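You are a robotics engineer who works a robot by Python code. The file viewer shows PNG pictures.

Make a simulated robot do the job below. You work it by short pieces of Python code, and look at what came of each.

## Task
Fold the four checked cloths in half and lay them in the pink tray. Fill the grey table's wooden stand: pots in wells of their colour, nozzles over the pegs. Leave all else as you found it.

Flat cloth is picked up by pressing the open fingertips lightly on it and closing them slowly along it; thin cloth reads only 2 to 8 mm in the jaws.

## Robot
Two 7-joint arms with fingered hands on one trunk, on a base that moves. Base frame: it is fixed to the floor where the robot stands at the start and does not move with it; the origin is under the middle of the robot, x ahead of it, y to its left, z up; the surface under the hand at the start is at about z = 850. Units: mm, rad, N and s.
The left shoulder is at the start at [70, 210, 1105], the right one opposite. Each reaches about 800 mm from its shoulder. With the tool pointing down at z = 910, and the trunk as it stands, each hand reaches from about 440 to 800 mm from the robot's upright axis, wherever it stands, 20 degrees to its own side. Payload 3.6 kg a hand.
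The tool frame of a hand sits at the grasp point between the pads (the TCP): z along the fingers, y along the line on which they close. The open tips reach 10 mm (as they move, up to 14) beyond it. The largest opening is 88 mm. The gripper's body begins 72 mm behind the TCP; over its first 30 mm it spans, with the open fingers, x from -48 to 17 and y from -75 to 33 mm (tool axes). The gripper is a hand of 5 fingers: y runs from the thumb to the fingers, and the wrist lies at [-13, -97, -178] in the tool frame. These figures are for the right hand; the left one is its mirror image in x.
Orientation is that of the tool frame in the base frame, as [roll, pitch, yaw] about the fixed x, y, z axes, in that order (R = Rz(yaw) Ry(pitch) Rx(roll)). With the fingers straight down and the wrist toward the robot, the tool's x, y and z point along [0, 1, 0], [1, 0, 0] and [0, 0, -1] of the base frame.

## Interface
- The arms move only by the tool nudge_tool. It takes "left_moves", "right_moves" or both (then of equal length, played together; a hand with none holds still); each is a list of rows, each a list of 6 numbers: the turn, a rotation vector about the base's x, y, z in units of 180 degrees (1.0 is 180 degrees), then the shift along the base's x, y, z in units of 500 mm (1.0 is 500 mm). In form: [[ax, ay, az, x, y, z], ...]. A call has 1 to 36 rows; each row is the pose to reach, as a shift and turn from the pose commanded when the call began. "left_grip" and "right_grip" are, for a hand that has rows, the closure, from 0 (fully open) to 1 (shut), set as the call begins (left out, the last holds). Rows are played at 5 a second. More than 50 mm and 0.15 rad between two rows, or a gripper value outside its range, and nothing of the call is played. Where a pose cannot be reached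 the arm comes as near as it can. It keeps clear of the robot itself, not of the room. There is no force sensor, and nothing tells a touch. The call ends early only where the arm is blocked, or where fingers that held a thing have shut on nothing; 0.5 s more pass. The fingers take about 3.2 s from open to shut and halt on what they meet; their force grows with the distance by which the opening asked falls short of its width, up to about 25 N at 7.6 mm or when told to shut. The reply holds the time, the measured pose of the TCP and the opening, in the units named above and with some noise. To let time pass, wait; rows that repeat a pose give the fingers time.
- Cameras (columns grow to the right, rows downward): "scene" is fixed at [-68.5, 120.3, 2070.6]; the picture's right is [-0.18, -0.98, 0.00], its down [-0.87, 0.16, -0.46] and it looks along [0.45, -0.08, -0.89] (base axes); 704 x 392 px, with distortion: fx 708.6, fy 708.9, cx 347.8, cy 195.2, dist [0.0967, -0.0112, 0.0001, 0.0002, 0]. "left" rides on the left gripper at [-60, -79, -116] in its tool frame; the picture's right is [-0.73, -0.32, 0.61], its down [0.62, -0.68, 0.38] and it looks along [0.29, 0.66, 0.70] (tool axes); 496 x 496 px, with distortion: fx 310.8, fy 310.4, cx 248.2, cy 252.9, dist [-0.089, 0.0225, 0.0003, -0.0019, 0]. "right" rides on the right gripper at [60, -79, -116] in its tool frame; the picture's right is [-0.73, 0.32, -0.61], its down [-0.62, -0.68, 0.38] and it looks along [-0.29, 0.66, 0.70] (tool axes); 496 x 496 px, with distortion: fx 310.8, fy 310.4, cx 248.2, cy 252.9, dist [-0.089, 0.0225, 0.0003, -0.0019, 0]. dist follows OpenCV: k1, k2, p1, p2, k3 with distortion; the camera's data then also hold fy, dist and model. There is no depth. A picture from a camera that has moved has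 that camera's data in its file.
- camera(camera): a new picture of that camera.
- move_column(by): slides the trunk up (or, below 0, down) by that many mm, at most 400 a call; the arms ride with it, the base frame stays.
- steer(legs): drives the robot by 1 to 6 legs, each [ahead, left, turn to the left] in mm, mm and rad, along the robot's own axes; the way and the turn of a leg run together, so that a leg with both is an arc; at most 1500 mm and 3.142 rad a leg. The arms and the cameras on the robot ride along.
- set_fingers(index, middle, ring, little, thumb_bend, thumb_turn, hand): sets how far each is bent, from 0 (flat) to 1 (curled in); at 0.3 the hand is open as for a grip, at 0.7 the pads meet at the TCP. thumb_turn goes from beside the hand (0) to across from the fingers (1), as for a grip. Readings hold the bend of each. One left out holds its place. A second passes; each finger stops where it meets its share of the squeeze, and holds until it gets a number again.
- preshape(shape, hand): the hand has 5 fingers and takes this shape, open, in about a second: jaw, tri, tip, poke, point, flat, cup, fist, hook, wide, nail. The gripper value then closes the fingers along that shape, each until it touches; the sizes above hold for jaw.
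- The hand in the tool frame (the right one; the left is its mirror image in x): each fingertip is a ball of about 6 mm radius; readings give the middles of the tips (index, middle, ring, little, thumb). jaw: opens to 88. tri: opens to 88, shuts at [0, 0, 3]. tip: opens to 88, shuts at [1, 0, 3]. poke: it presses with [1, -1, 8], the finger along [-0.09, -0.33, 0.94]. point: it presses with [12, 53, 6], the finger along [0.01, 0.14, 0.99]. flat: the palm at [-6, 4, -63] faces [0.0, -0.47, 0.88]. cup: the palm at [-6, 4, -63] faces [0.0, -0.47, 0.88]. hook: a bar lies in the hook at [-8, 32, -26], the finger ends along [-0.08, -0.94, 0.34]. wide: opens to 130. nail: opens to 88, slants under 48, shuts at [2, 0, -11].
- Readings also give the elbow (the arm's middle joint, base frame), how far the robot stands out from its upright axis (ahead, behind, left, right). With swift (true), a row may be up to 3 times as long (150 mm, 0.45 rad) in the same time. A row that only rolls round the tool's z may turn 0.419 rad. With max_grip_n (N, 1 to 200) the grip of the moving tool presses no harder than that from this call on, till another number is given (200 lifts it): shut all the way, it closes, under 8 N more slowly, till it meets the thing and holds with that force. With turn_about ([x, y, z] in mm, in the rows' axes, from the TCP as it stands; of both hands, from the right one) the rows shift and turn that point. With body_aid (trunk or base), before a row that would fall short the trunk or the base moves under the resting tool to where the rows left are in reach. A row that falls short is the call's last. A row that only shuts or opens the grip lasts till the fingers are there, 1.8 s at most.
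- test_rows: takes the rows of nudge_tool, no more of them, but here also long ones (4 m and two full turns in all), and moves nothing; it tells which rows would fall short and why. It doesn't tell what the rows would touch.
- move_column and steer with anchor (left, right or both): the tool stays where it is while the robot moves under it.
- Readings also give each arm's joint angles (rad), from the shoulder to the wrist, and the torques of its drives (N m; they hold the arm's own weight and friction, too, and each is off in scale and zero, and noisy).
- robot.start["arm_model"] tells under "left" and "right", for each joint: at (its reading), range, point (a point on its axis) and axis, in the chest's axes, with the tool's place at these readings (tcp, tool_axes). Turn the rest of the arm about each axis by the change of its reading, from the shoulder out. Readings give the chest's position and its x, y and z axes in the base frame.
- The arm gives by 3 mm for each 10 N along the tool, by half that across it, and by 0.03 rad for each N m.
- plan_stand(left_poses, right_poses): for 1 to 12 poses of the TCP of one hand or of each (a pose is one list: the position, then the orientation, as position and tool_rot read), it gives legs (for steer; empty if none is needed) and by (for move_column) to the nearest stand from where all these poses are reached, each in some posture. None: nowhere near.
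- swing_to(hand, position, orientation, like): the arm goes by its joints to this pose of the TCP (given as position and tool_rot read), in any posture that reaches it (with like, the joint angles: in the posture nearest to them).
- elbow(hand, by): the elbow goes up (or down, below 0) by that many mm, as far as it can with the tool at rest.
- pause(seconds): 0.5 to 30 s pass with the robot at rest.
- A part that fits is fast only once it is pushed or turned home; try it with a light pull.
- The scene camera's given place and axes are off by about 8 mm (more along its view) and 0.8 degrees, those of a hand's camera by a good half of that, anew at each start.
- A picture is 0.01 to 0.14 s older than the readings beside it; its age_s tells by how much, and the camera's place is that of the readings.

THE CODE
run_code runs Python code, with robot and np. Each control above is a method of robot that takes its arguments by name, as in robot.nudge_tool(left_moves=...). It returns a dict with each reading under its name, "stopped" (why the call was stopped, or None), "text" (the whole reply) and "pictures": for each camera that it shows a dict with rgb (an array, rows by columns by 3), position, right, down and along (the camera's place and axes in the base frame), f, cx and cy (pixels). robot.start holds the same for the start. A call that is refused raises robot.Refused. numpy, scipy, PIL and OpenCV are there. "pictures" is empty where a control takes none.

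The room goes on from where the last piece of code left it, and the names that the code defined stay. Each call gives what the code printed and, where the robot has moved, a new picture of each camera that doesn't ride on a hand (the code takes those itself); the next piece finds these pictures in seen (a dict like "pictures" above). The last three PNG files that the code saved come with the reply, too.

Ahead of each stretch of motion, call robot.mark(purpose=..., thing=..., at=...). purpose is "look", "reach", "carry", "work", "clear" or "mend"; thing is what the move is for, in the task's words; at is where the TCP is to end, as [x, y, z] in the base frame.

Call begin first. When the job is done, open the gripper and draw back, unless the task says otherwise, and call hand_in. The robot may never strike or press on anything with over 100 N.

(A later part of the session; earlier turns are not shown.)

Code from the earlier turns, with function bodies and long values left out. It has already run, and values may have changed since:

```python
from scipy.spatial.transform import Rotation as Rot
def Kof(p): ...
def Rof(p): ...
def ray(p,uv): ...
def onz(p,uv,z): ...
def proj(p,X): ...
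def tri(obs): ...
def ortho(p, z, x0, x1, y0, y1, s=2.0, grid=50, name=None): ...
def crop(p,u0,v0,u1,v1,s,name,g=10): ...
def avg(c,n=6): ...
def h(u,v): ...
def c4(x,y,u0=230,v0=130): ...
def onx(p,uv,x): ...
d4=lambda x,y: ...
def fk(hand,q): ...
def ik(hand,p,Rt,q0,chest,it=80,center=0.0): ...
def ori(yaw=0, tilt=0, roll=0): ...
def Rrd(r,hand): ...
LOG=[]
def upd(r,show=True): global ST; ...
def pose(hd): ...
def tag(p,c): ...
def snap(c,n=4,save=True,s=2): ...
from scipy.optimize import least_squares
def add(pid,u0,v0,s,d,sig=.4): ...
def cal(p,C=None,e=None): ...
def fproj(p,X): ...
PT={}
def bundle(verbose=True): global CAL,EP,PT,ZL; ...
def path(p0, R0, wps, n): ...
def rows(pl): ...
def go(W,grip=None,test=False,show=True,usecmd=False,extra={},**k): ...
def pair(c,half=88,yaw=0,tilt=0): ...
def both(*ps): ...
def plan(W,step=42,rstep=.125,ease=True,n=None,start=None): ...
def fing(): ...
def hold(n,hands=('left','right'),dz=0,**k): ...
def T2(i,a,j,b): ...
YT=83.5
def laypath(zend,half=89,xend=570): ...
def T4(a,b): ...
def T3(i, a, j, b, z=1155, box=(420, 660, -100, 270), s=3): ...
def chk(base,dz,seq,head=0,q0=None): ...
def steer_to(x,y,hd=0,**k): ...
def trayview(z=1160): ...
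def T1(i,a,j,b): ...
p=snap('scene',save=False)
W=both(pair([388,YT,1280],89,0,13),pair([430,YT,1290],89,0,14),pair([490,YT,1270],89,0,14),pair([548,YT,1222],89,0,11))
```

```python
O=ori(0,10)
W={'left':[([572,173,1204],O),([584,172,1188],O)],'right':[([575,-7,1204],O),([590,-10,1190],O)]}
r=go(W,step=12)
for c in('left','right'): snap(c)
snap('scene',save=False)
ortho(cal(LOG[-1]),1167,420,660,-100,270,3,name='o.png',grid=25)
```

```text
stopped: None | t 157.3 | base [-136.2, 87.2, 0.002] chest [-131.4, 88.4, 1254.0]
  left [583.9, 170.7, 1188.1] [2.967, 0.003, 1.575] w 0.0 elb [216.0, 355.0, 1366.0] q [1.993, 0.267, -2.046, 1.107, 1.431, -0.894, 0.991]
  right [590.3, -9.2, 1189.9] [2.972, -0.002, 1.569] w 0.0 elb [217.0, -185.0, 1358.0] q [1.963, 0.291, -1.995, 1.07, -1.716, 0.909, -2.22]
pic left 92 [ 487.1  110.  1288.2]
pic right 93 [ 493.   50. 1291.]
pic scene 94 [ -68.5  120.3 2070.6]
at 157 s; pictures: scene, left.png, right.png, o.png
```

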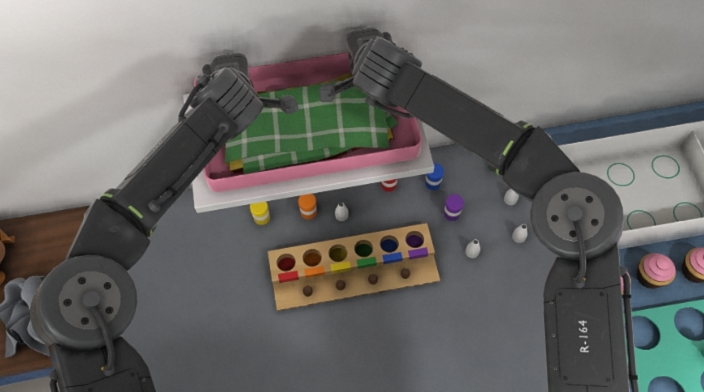

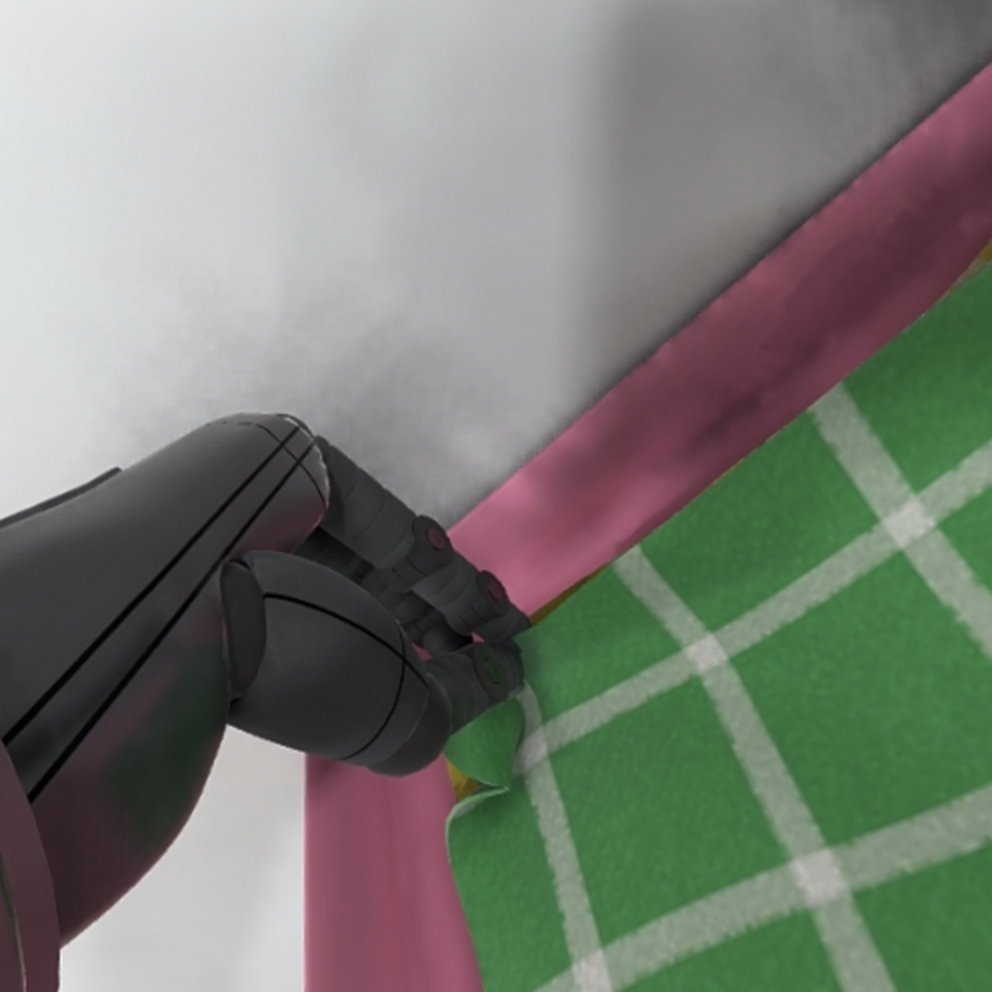

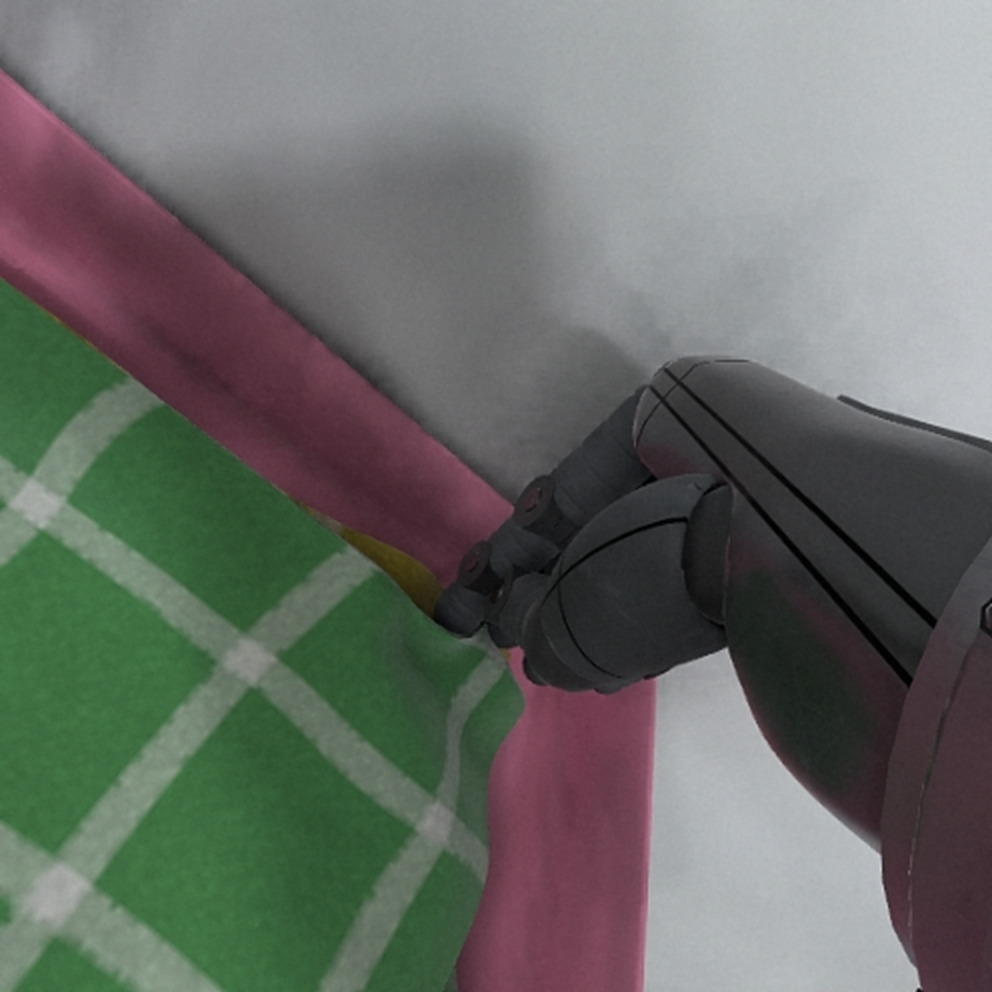

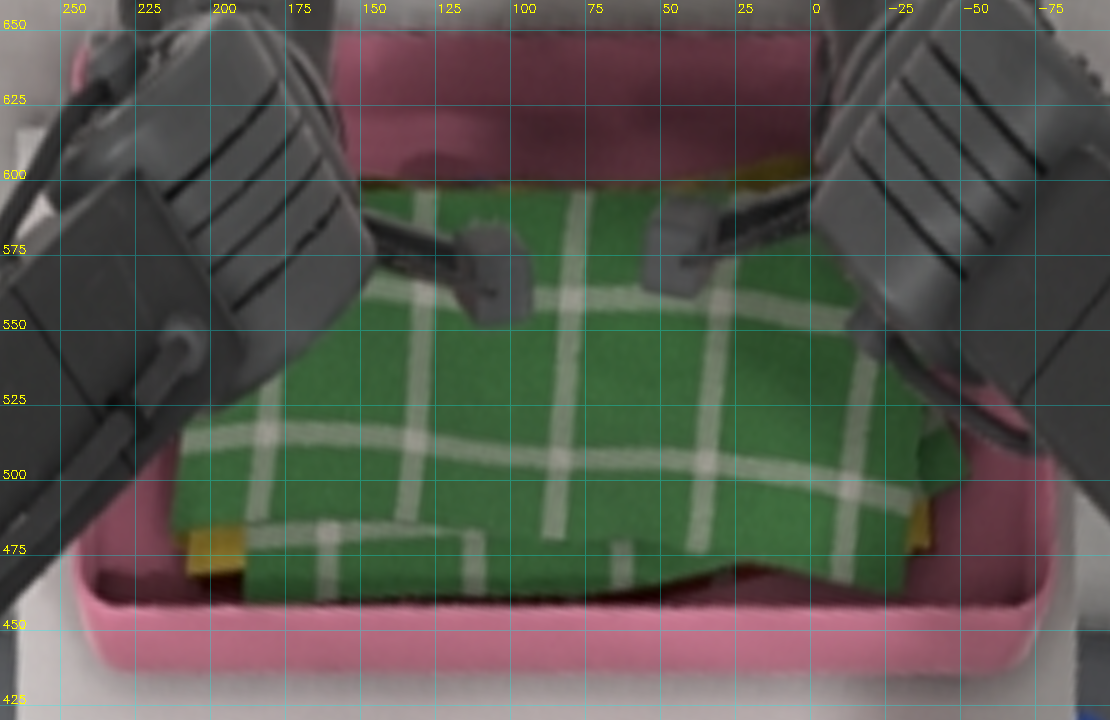

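```python
robot.mark(purpose='clear',thing='green checked cloth',at=[500,175,1235])
O=ori(0,11)
W={'left':[([588,173,1193],O)],'right':[([591,-9,1196],O)]}
r=go(W,n=5,ease=False,grip={'left':.75,'right':.75},usecmd=True,show=False);print(r['stopped'])
W={'left':[([586,174,1218],O),([545,176,1240],O),([485,178,1240],ori(0,6))],'right':[([588,-8,1220],O),([545,-6,1240],O),([485,-4,1240],ori(0,6))]}
r=go(W,step=24,usecmd=True)
trayview(1167)
```

```text
None
stopped: None | t 161.6 | base [-136.2, 87.2, 0.002] chest [-131.9, 88.5, 1254.8]
  left [483.6, 177.3, 1239.3] [3.033, -0.002, 1.576] w 23.0 elb [171.0, 410.0, 1417.0] q [2.213, 0.456, -2.007, 1.548, 1.463, -1.089, 1.147]
  right [484.4, -6.0, 1239.6] [3.04, 0.0, 1.567] w 21.8 elb [171.0, -237.0, 1414.0] q [2.201, 0.469, -1.991, 1.541, -1.676, 1.098, -2.019]
pic left 95 [ 393.8  115.9 1345.2]
pic right 96 [ 394.4   53.5 1347.2]
at 162 s; pictures: scene, c.png, d.png, o.png
```

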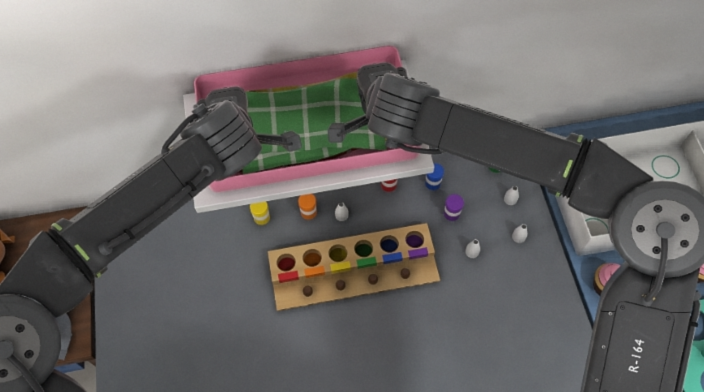

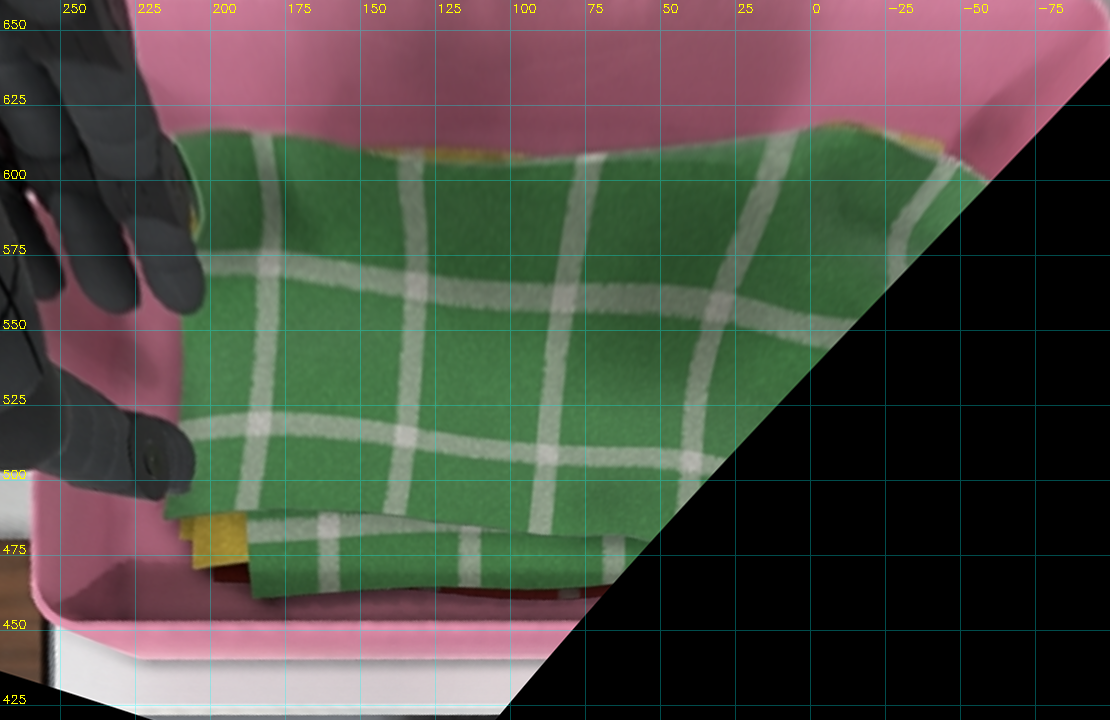

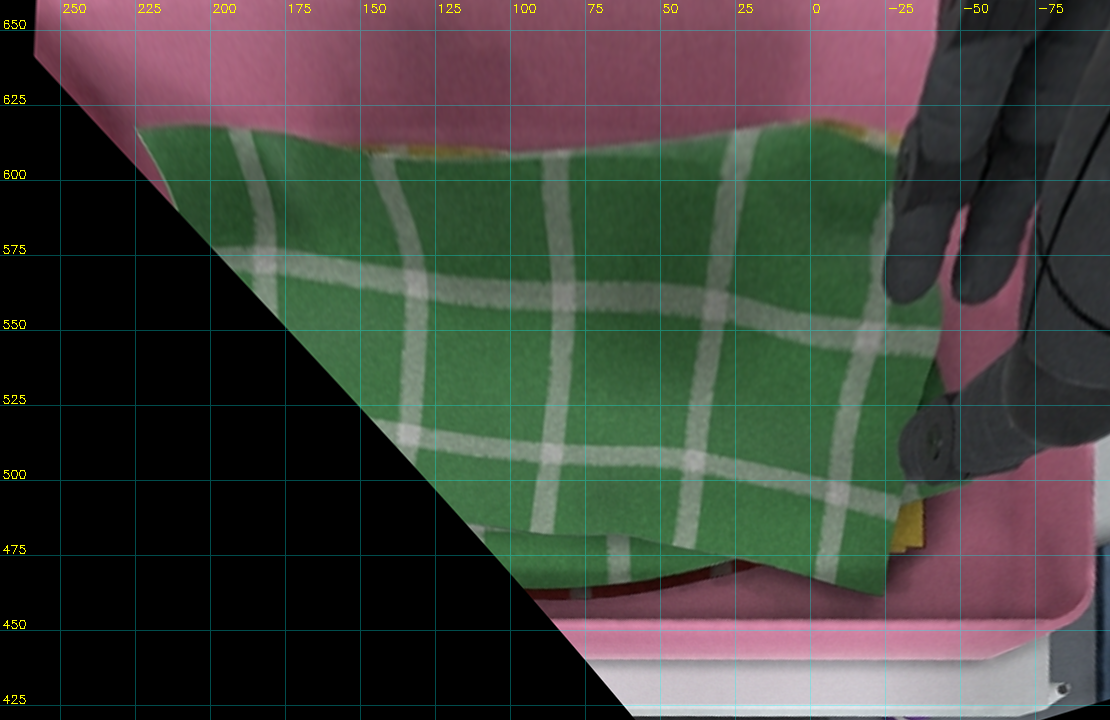

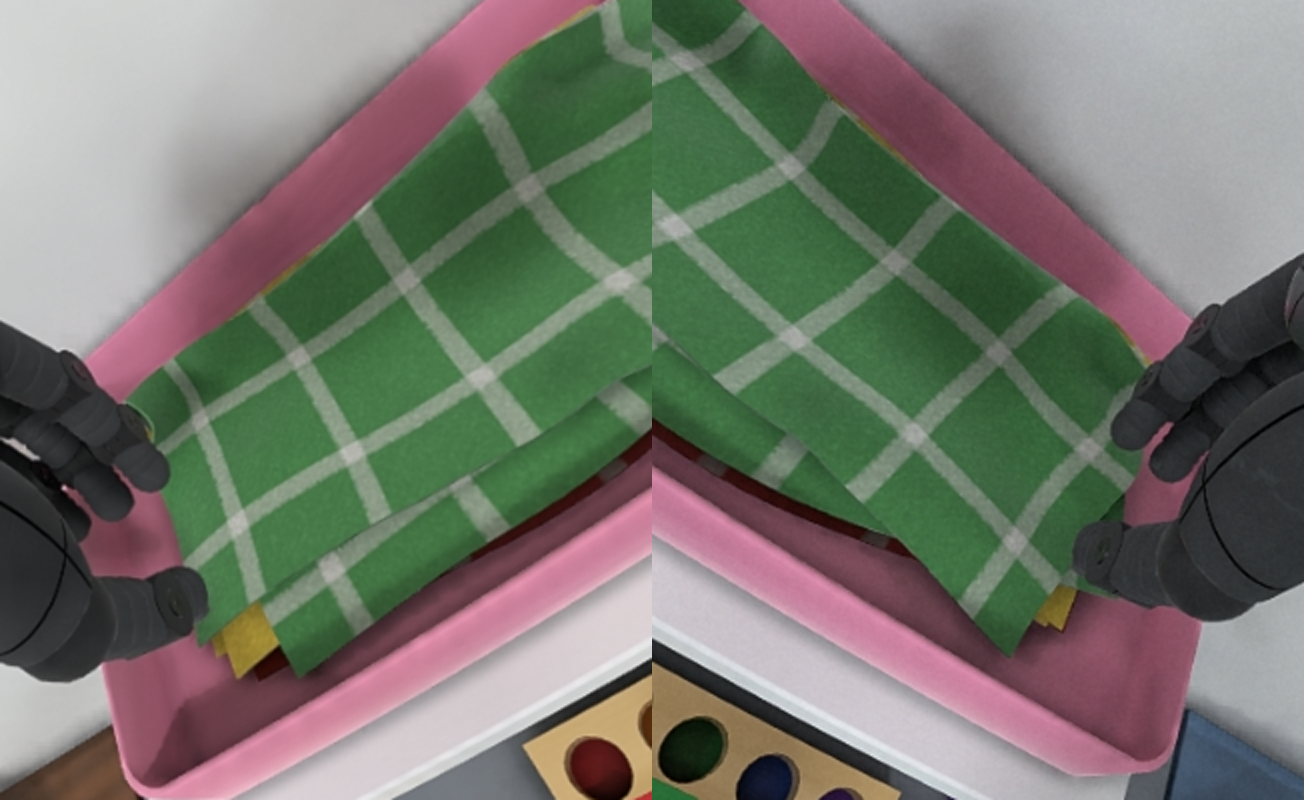

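```python
robot.mark(purpose='mend',thing='green checked cloth',at=[508,156,1173])
def rotp(th,z):
    c=np.array([585,120,0]);Rz=Rot.from_euler('z',th,degrees=True).as_matrix()
    return {'left':(c+Rz@(np.array([520,176,z])-c),ori(-5+th,4)),'right':(c+Rz@(np.array([505,0,z])-c),ori(-5+th,4))}
r=go(both(rotp(0,1205),rotp(0,1186),rotp(0,1172.6)),step=15,grip={'left':.88,'right':.88},usecmd=True)
fing()
r=go(both(rotp(4,1172.8),rotp(8,1172.8)),step=6,usecmd=True)
trayview(1167)
```

```text
stopped: None | t 163.7 | base [-136.2, 87.2, 0.002] chest [-132.4, 88.5, 1253.8]
  left [518.5, 174.9, 1173.4] [3.072, 0.0, 1.487] w 9.6 elb [198.0, 399.0, 1378.0] q [2.053, 0.419, -2.028, 1.415, 1.447, -0.949, 1.014]
  right [503.4, -1.7, 1173.0] [3.073, -0.003, 1.484] w 9.1 elb [194.0, -219.0, 1386.1] q [2.084, 0.405, -2.044, 1.487, -1.761, 1.061, -1.888]
left tips [[-4.8, 11.4, 3.2], [8.7, 11.3, 2.5], [22.9, 11.2, -0.5], [36.3, 13.6, -10.5], [-0.7, -9.9, 3.2]] bend [0.65, 0.66, 0.65, 0.65, 0.66, 1.0] tq [12.51, -0.35, 4.65, -2.16, -0.17, 0.15, -0.19]
    world z [1171.   1171.69 1174.68 1184.82 1169.52]
right tips [[4.7, 10.8, 3.6], [-8.8, 11.3, 3.2], [-23.3, 12.2, -0.8], [-36.0, 14.2, -10.9], [0.4, -11.1, 1.9]] bend [0.65, 0.65, 0.66, 0.65, 0.66, 1.0] tq [15.1, 0.25, 4.71, -2.38, -0.24, -0.14, -0.02]
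    world z [1170.16 1170.56 1174.56 1184.74 1170.34]
stopped: None | t 165.5 | base [-136.2, 87.2, 0.002] chest [-131.8, 88.7, 1253.9]
  left [511.3, 165.5, 1172.9] [3.075, 0.002, 1.621] w 12.0 elb [198.0, 383.0, 1389.0] q [2.089, 0.36, -2.07, 1.435, 1.424, -1.019, 1.21]
  right [521.6, -11.7, 1172.3] [3.077, 0.002, 1.621] w 10.8 elb [197.0, -229.0, 1374.0] q [2.04, 0.438, -2.016, 1.41, -1.71, 0.974, -2.124]
pic left 97 [ 429.05  101.   1283.07]
pic right 98 [ 432.1   43.2 1283.1]
at 166 s; pictures: scene, c.png, d.png, o.png
```

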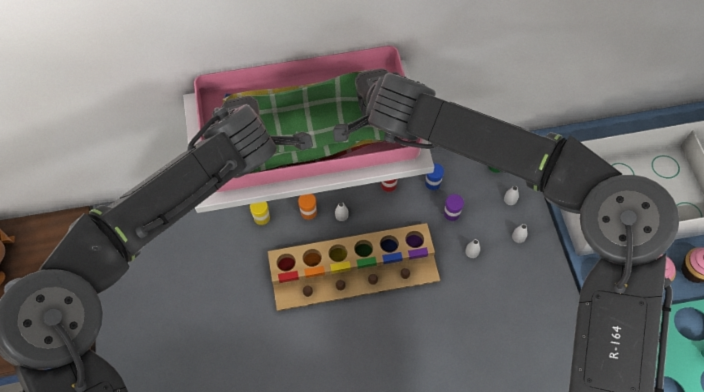

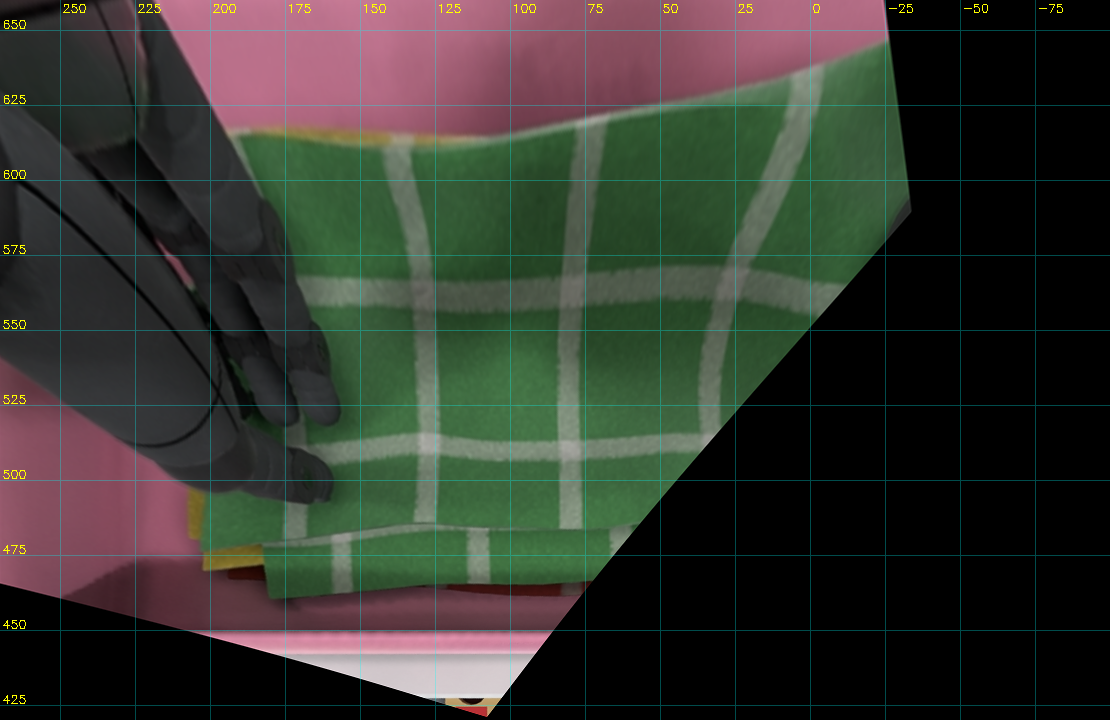

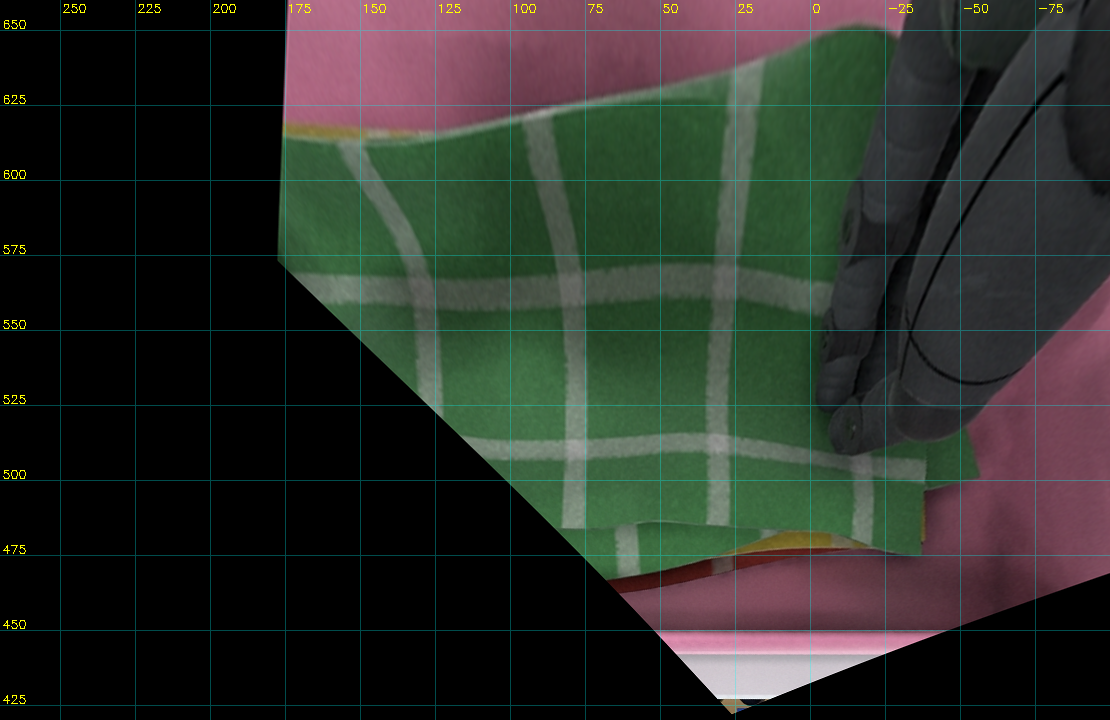

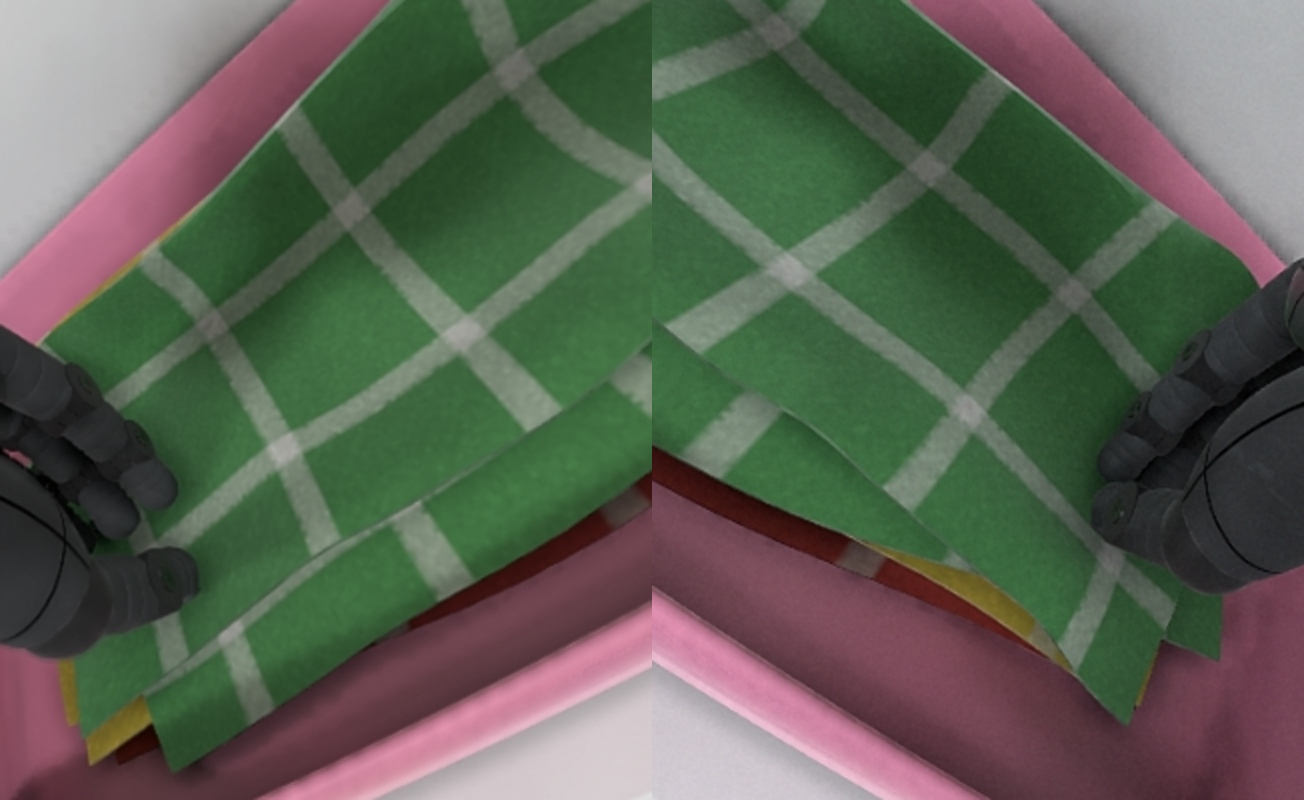

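```python
W={'left':[([502,155,1172.6],ori(9,4))],'right':[([538,-19,1172.0],ori(9,4))]}
r=go(W,step=6,usecmd=True)
robot.mark(purpose='clear',thing='green checked cloth',at=[420,180,1255])
W={'left':[([503,157,1205],ori(8,4)),([475,170,1245],ori(4,8)),([415,182,1255],ori(0,10))],'right':[([537,-18,1205],ori(8,4)),([495,-15,1248],ori(4,8)),([415,-14,1255],ori(0,10))]}
r=go(W,step=28,usecmd=True)
trayview(1167)
```

```text
stopped: None | t 167.7 | base [-136.2, 87.2, 0.002] chest [-132.3, 88.8, 1254.0]
  left [500.2, 154.2, 1172.9] [3.075, -0.002, 1.73] w 10.3 elb [199.0, 368.0, 1395.0] q [2.107, 0.311, -2.077, 1.454, 1.408, -1.103, 1.363]
  right [536.8, -20.4, 1172.4] [3.075, -0.002, 1.726] w 4.8 elb [200.0, -233.0, 1362.0] q [1.997, 0.457, -1.977, 1.326, -1.646, 0.916, -2.334]
stopped: None | t 169.9 | base [-136.2, 87.2, 0.002] chest [-132.3, 88.6, 1254.2]
  left [413.9, 180.9, 1254.5] [2.967, 0.0, 1.578] w 11.3 elb [133.0, 443.0, 1440.0] q [2.368, 0.572, -2.026, 1.887, 1.391, -1.138, 1.365]
  right [414.4, -15.6, 1254.6] [2.971, -0.002, 1.566] w 11.5 elb [133.0, -278.0, 1430.0] q [2.337, 0.618, -1.988, 1.894, -1.768, 1.162, -1.812]
pic left 99 [ 317.2  119.7 1354.5]
pic right 100 [ 317.    43.9 1355.6]
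at 170 s; pictures: scene, c.png, d.png, o.png
```

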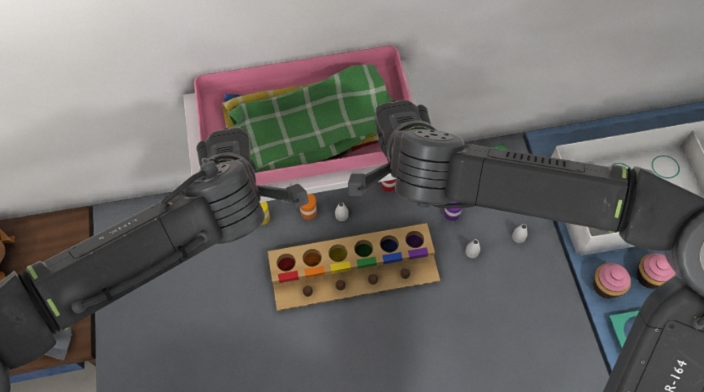

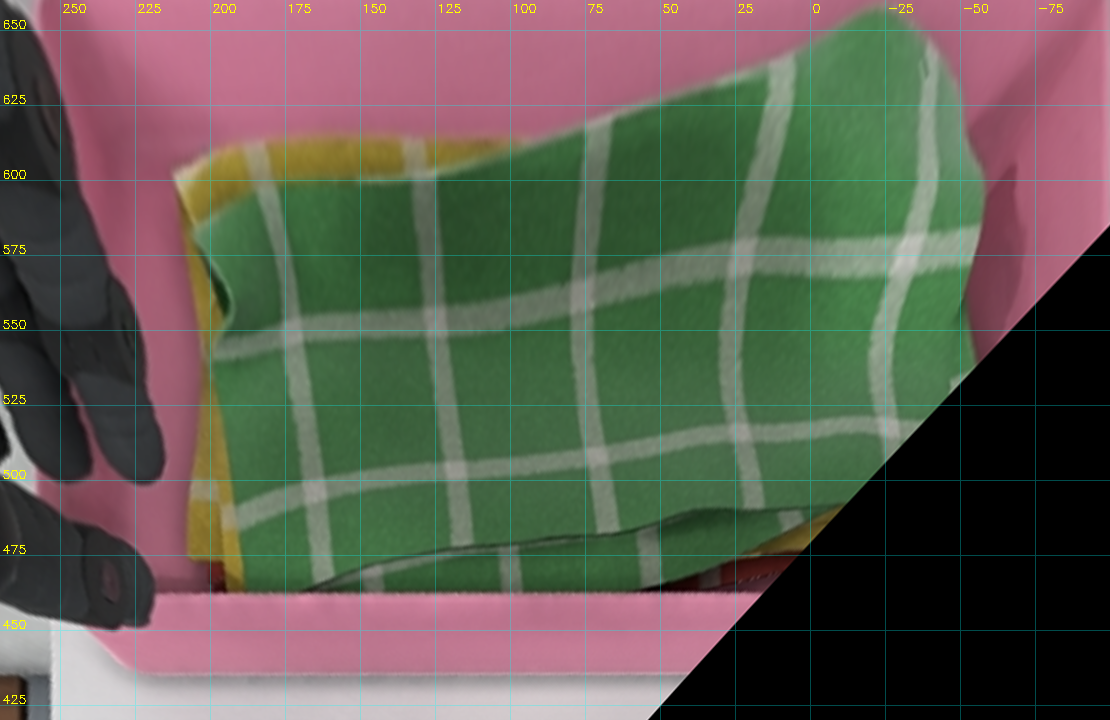

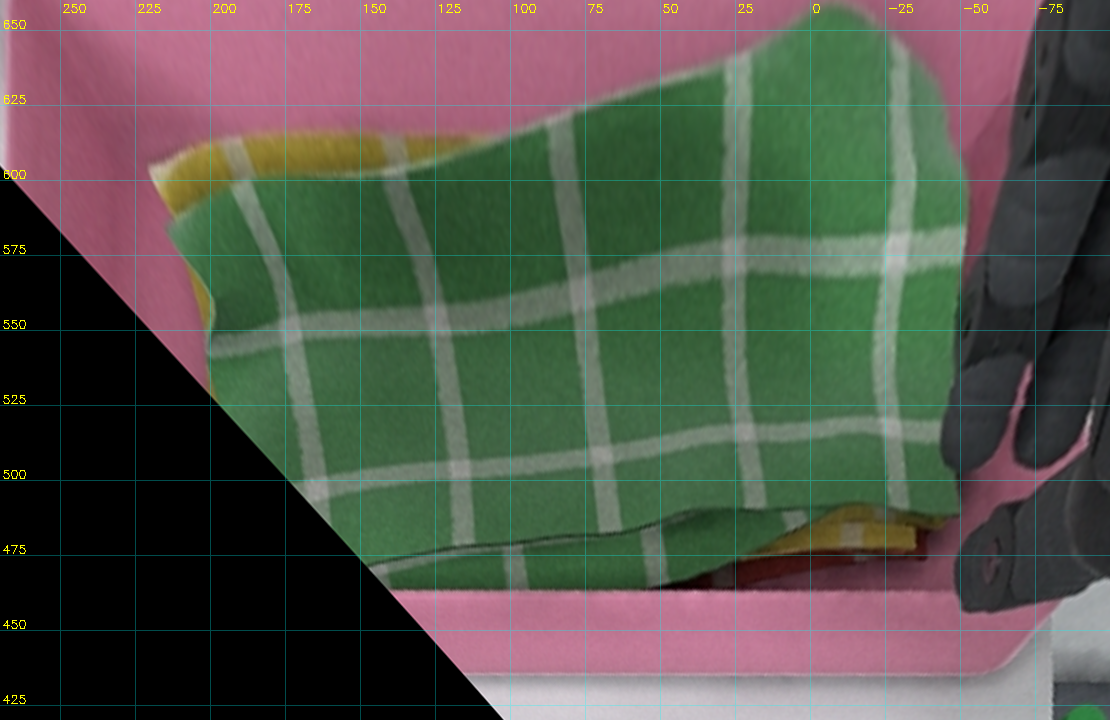

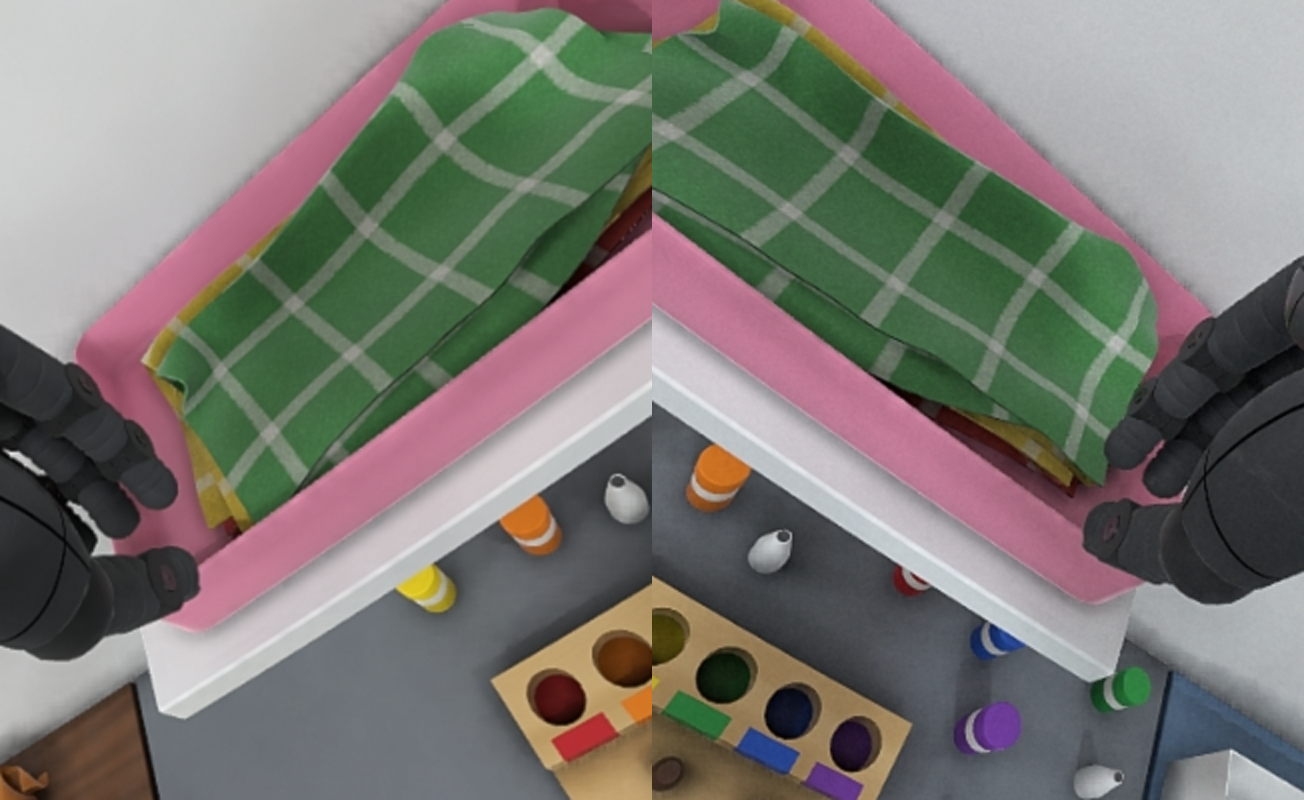

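```python
def T3(i,a,j,b,z=1167,box=(420,660,-100,270),s=3):
    f=lambda k,q:fproj(cal(LOG[k]),np.array([box[1]-q[1]/s,box[3]-q[0]/s,z]))[0]
    return tri([(cal(LOG[i]),f(i,a)),(cal(LOG[j]),f(j,b))])
for a,b in [((195,228),(168,228)),((268,178),(243,178)),((424,176),(400,173)),((598,120),(560,118)),((783,55),(737,55)),((880,6),(838,5)),((930,42),(897,42)),((292,328),(291,328)),((435,320),(437,320)),((582,290),(582,290)),((741,255),(734,255)),((905,257),(896,253)),((314,491),(316,491)),((456,470),(459,470)),((597,456),(600,456)),((738,433),(743,433)),((886,426),(888,426))]:
    print(T3(99,a,100,b))
p=snap('scene',save=False);crop(p,170,30,470,210,4,'d.png',0)
crop(LOG[100],100,140,300,330,5,'c.png',0);crop(LOG[99],350,40,496,200,6,'o.png',0)
```

```text
(array([ 553.6 ,  194.6 , 1188.71]), [0.1, 0.1])
(array([ 570.6 ,  173.56, 1187.22]), [0.1, 0.1])
(array([ 573.25,  127.16, 1186.15]), [0.1, 0.1])
(array([ 574.44,   77.13, 1195.87]), [0.0, 0.0])
(array([ 584.38,   27.45, 1200.68]), [0.2, 0.2])
(array([ 602.26,   -0.94, 1198.28]), [0.1, 0.1])
(array([ 602.38,  -19.64, 1192.31]), [0.1, 0.1])
(array([ 549.56,  172.39, 1167.9 ]), [0.0, 0.0])
(array([ 555.58,  125.11, 1165.19]), [0.0, 0.0])
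(array([ 563.33,   76.  , 1167.  ]), [0.0, 0.0])
(array([ 566.85,   25.86, 1173.02]), [0.0, 0.0])
(array([ 563.38,  -25.38, 1175.59]), [0.3, 0.3])
(array([ 498.05,  165.83, 1165.18]), [0.0, 0.0])
(array([ 506.01,  118.06, 1164.27]), [0.0, 0.0])
(array([ 510.72,   70.39, 1164.28]), [0.0, 0.0])
(array([ 520.41,   21.87, 1162.46]), [0.0, 0.0])
(array([ 519.88,  -26.63, 1165.22]), [0.0, 0.0])
pic scene 101 [ -68.5  120.3 2070.6]
at 170 s; pictures: d.png, c.png, o.png
```

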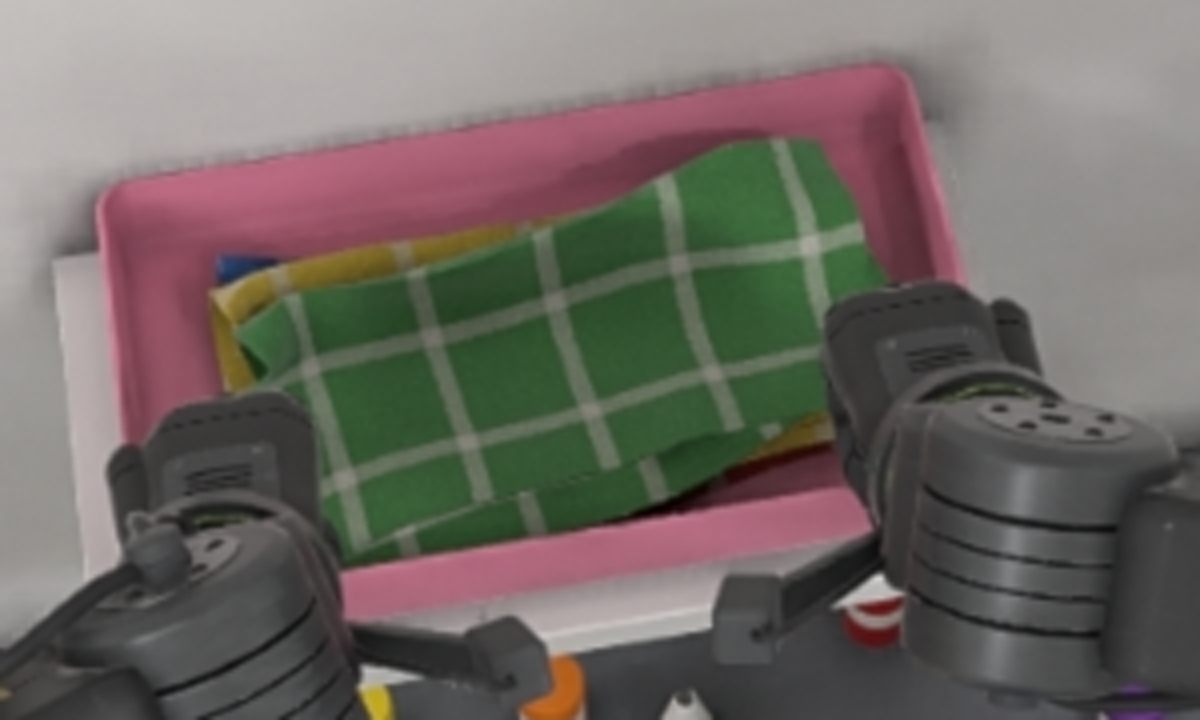

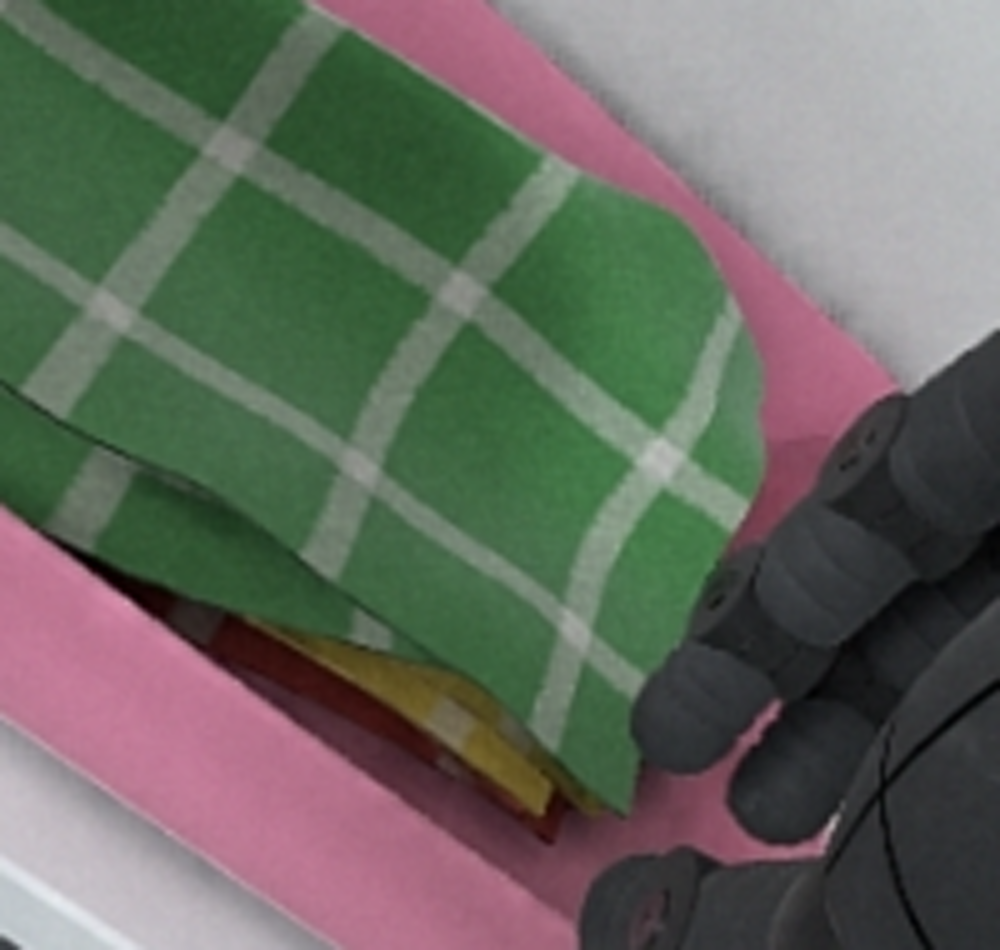

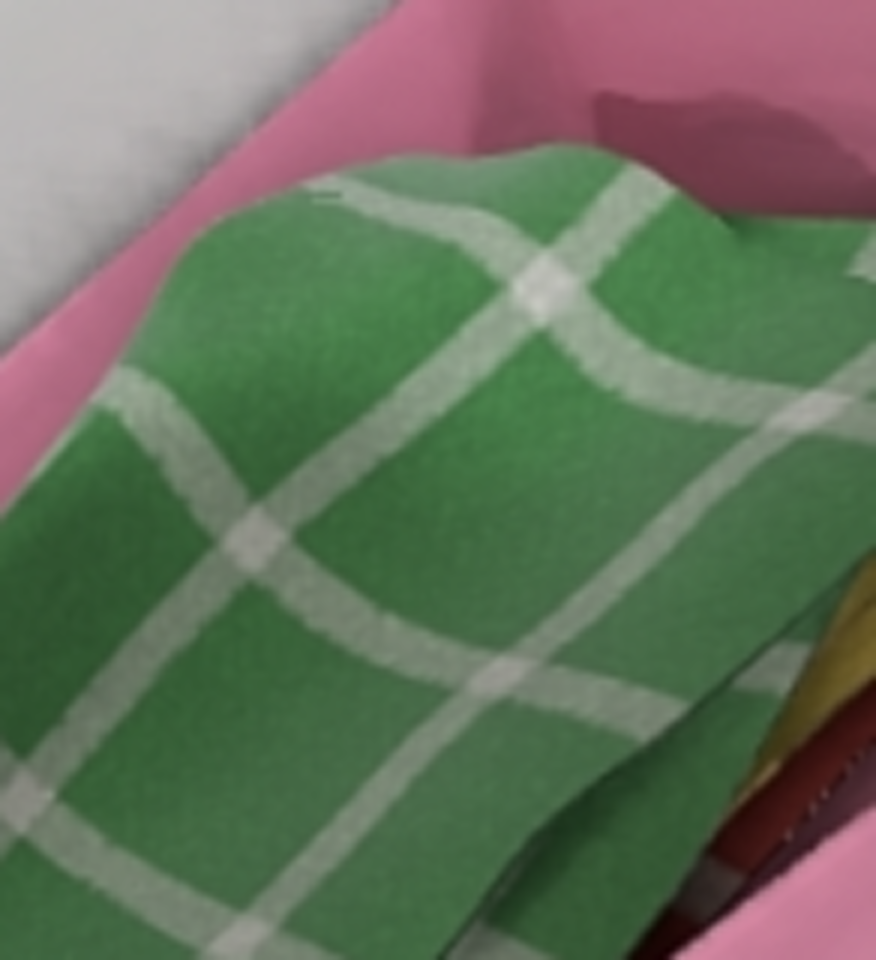

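```python
from scipy.ndimage import map_coordinates, gaussian_filter1d
def samp(p,uv):
    return np.stack([map_coordinates(p['rgb'][...,k].astype(float),[uv[...,1],uv[...,0]],order=1,mode='nearest') for k in range(3)],-1)
def fitcircle(p,c,r,w=3.0,n=72,sign=-1,mask=None):
    # rim of a horizontal circle; returns centre, radius, rms, inlier share
    c=np.array(c,float);th=np.linspace(0,2*np.pi,n,endpoint=False);d=np.linspace(-w,w,41)
    U=np.stack([np.cos(th),np.sin(th),0*th],1)
    for it in range(3):
        X=c+U[:,None]*(r+d)[None,:,None];uv=fproj(p,X.reshape(-1,3)).reshape(n,len(d),2)
        H,Wd=p['rgb'].shape[:2]
        ok=((uv[...,0]>1)&(uv[...,0]<Wd-2)&(uv[...,1]>1)&(uv[...,1]<H-2)).all(1)
        I=samp(p,uv).mean(-1);g=gaussian_filter1d(I,2,axis=1,order=1)*(-sign)
        k=g[:,2:-2].argmax(1)+2;i=np.arange(n)
        den=g[i,k-1]-2*g[i,k]+g[i,k+1];off=np.where(den<0,.5*(g[i,k-1]-g[i,k+1])/np.minimum(den,-1e-9),0)
        rr=r+d[k]+np.clip(off,-1,1)*(d[1]-d[0]);ok&=g[i,k]>.6
        if ok.sum()<n*.6:return None
        P=c[:2]+U[ok,:2]*rr[ok,None]
        s=least_squares(lambda v:np.linalg.norm(P-v[:2],axis=1)-v[2],[c[0],c[1],r],loss='cauchy',f_scale=.3)
        c[:2]=s.x[:2];r=s.x[2]
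    return c,r,np.sqrt(np.median(s.fun**2)),(np.abs(s.fun)<.6).sum()/n
WN=['wR','wO','wY','wG','wB','wP'];new=[]
for p in LOG:
    if p['cam']=='scene':continue
    q=cal(p);out=[]
    for n in WN:
        cc=(PT[n]-q['position'])@np.stack([q['right'],q['down'],q['along']],1)
        if cc[2]<50 or np.hypot(*cc[:2])/cc[2]>1.2:continue
        f=fitcircle(q,PT[n],16.8)
        if f and f[3]>.8 and 15.5<f[1]<18:
            out.append((n,(f[0]-PT[n])[:2].round(1).tolist(),round(f[1],1)));new.append((p['id'],n,fproj(q,f[0])[0],.25))
    if out:print(p['id'],p['cam'],q['position'].round(),out)
```

```text
1 left [ 376.   67. 1090.] [('wR', [0.5, 0.3], np.float64(17.4)), ('wO', [0.6, 0.2], np.float64(17.4)), ('wY', [0.6, 0.2], np.float64(17.4))]
4 left [  59.  128. 1089.] [('wO', [0.7, 0.9], np.float64(17.2)), ('wY', [0.5, 0.7], np.float64(17.3)), ('wG', [0.5, 0.7], np.float64(17.4)), ('wB', [0.7, 0.7], np.float64(17.3))]
5 right [  95. -165. 1123.] [('wG', [0.6, -0.6], np.float64(17.3)), ('wB', [0.5, -0.5], np.float64(17.4)), ('wP', [0.4, -0.6], np.float64(17.4))]
6 left [107. 102. 993.] [('wY', [0.5, 0.6], np.float64(17.5))]
10 left [106. 101. 981.] [('wY', [0.1, 0.6], np.float64(17.3))]
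12 left [ 107.  102. 1025.] [('wR', [0.6, 0.6], np.float64(17.3)), ('wY', [0.6, 0.5], np.float64(17.3)), ('wG', [0.8, 0.5], np.float64(17.4))]
13 right [ 100.   49. 1026.] [('wY', [0.3, 0.1], np.float64(17.4))]
14 left [ 107.  102. 1245.] [('wR', [1.1, 0.7], np.float64(17.2)), ('wO', [1.0, 0.7], np.float64(17.1)), ('wY', [1.2, 0.5], np.float64(17.2)), ('wG', [1.0, 0.5], np.float64(17.2)), ('wB', [1.2, 0.3], np.float64(17.3)), ('wP', [0.9, 0.4], np.float64(17.3))]
15 right [ 100.   48. 1246.] [('wR', [-0.0, 0.9], np.float64(17.4)), ('wO', [-0.2, 0.6], np.float64(17.3)), ('wY', [-0.3, 0.7], np.float64(17.4)), ('wG', [-0.6, 0.7], np.float64(17.3)), ('wB', [-0.7, 0.8], np.float64(17.3))]
25 left [ 344.  118. 1365.] [('wR', [0.6, 0.2], np.float64(17.3))]
26 right [ 339.   42. 1365.] [('wG', [-0.8, 0.7], np.float64(17.4)), ('wB', [-1.0, 0.6], np.float64(17.4)), ('wP', [-1.3, 0.5], np.float64(17.4))]
32 left [ 323.  117. 1366.] [('wR', [0.5, -0.1], np.float64(17.3))]
33 right [ 320.   41. 1366.] [('wG', [-0.7, 0.6], np.float64(17.4)), ('wB', [-0.7, 0.5], np.float64(17.3)), ('wP', [-1.1, 0.5], np.float64(17.4))]
35 right [ 301.  322. 1052.] [('wO', [-0.3, -0.1], np.float64(17.4)), ('wY', [-0.6, 0.0], np.float64(17.4)), ('wG', [-0.9, 0.1], np.float64(17.4)), ('wB', [-1.1, 0.1], np.float64(17.4))]
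37 right [382. 331. 978.] [('wR', [-0.2, -0.7], np.float64(17.4))]
39 right [383. 332. 978.] [('wR', [-0.1, -0.7], np.float64(17.4))]
43 right [383. 332. 978.] [('wR', [-0.1, -0.7], np.float64(17.4))]
45 right [ 366.  330. 1030.] [('wR', [0.0, -0.5], np.float64(17.5)), ('wO', [-0.1, -0.8], np.float64(17.5))]
46 left [ 264.  106. 1333.] [('wO', [0.6, 0.1], np.float64(17.2)), ('wY', [0.7, -0.0], np.float64(17.4))]
47 right [ 261.   53. 1331.] [('wY', [-0.1, 0.9], np.float64(17.3)), ('wG', [-0.3, 0.8], np.float64(17.4))]
59 right [ 379.   46. 1348.] [('wB', [-0.5, 0.1], np.float64(17.4))]
61 left [ 303.  114. 1350.] [('wR', [0.6, 0.3], np.float64(17.3)), ('wO', [0.8, -0.1], np.float64(17.3))]
62 right [ 299.   46. 1347.] [('wG', [-0.3, 0.8], np.float64(17.4)), ('wB', [-0.3, 0.6], np.float64(17.4)), ('wP', [-0.6, 0.5], np.float64(17.4))]
72 right [ 262.   48. 1342.] [('wY', [-0.1, 1.1], np.float64(17.4)), ('wG', [-0.3, 1.0], np.float64(17.3)), ('wB', [-0.5, 0.7], np.float64(17.3)), ('wP', [-0.7, 0.7], np.float64(17.3))]
76 left [ 332.  113. 1357.] [('wR', [0.4, 0.2], np.float64(17.3))]
77 right [ 328.   45. 1357.] [('wG', [-0.5, 0.5], np.float64(17.4)), ('wB', [-0.6, 0.4], np.float64(17.3)), ('wP', [-0.9, 0.3], np.float64(17.4))]
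78 left [  80. -187. 1079.] [('wP', [0.1, 0.6], np.float64(17.3))]
79 right [  76. -242. 1078.] [('wP', [-0.5, -0.4], np.float64(17.4))]
87 right [ 261.   52. 1344.] [('wG', [-0.2, 1.0], np.float64(17.3)), ('wB', [-0.4, 0.8], np.float64(17.3)), ('wP', [-0.8, 0.6], np.float64(17.1))]
95 left [ 394.  110. 1349.] [('wR', [0.5, 0.2], np.float64(17.3))]
96 right [ 392.   52. 1350.] [('wG', [-0.5, 0.4], np.float64(17.4)), ('wB', [-0.7, 0.1], np.float64(17.4)), ('wP', [-1.0, 0.1], np.float64(17.4))]
99 left [ 317.  114. 1359.] [('wR', [0.5, 0.3], np.float64(17.3))]
100 right [ 314.   42. 1358.] [('wG', [-0.5, 0.5], np.float64(17.4)), ('wB', [-0.6, 0.4], np.float64(17.4)), ('wP', [-0.8, 0.3], np.float64(17.4))]
at 170 s; pictures: none, as the robot has not moved
```

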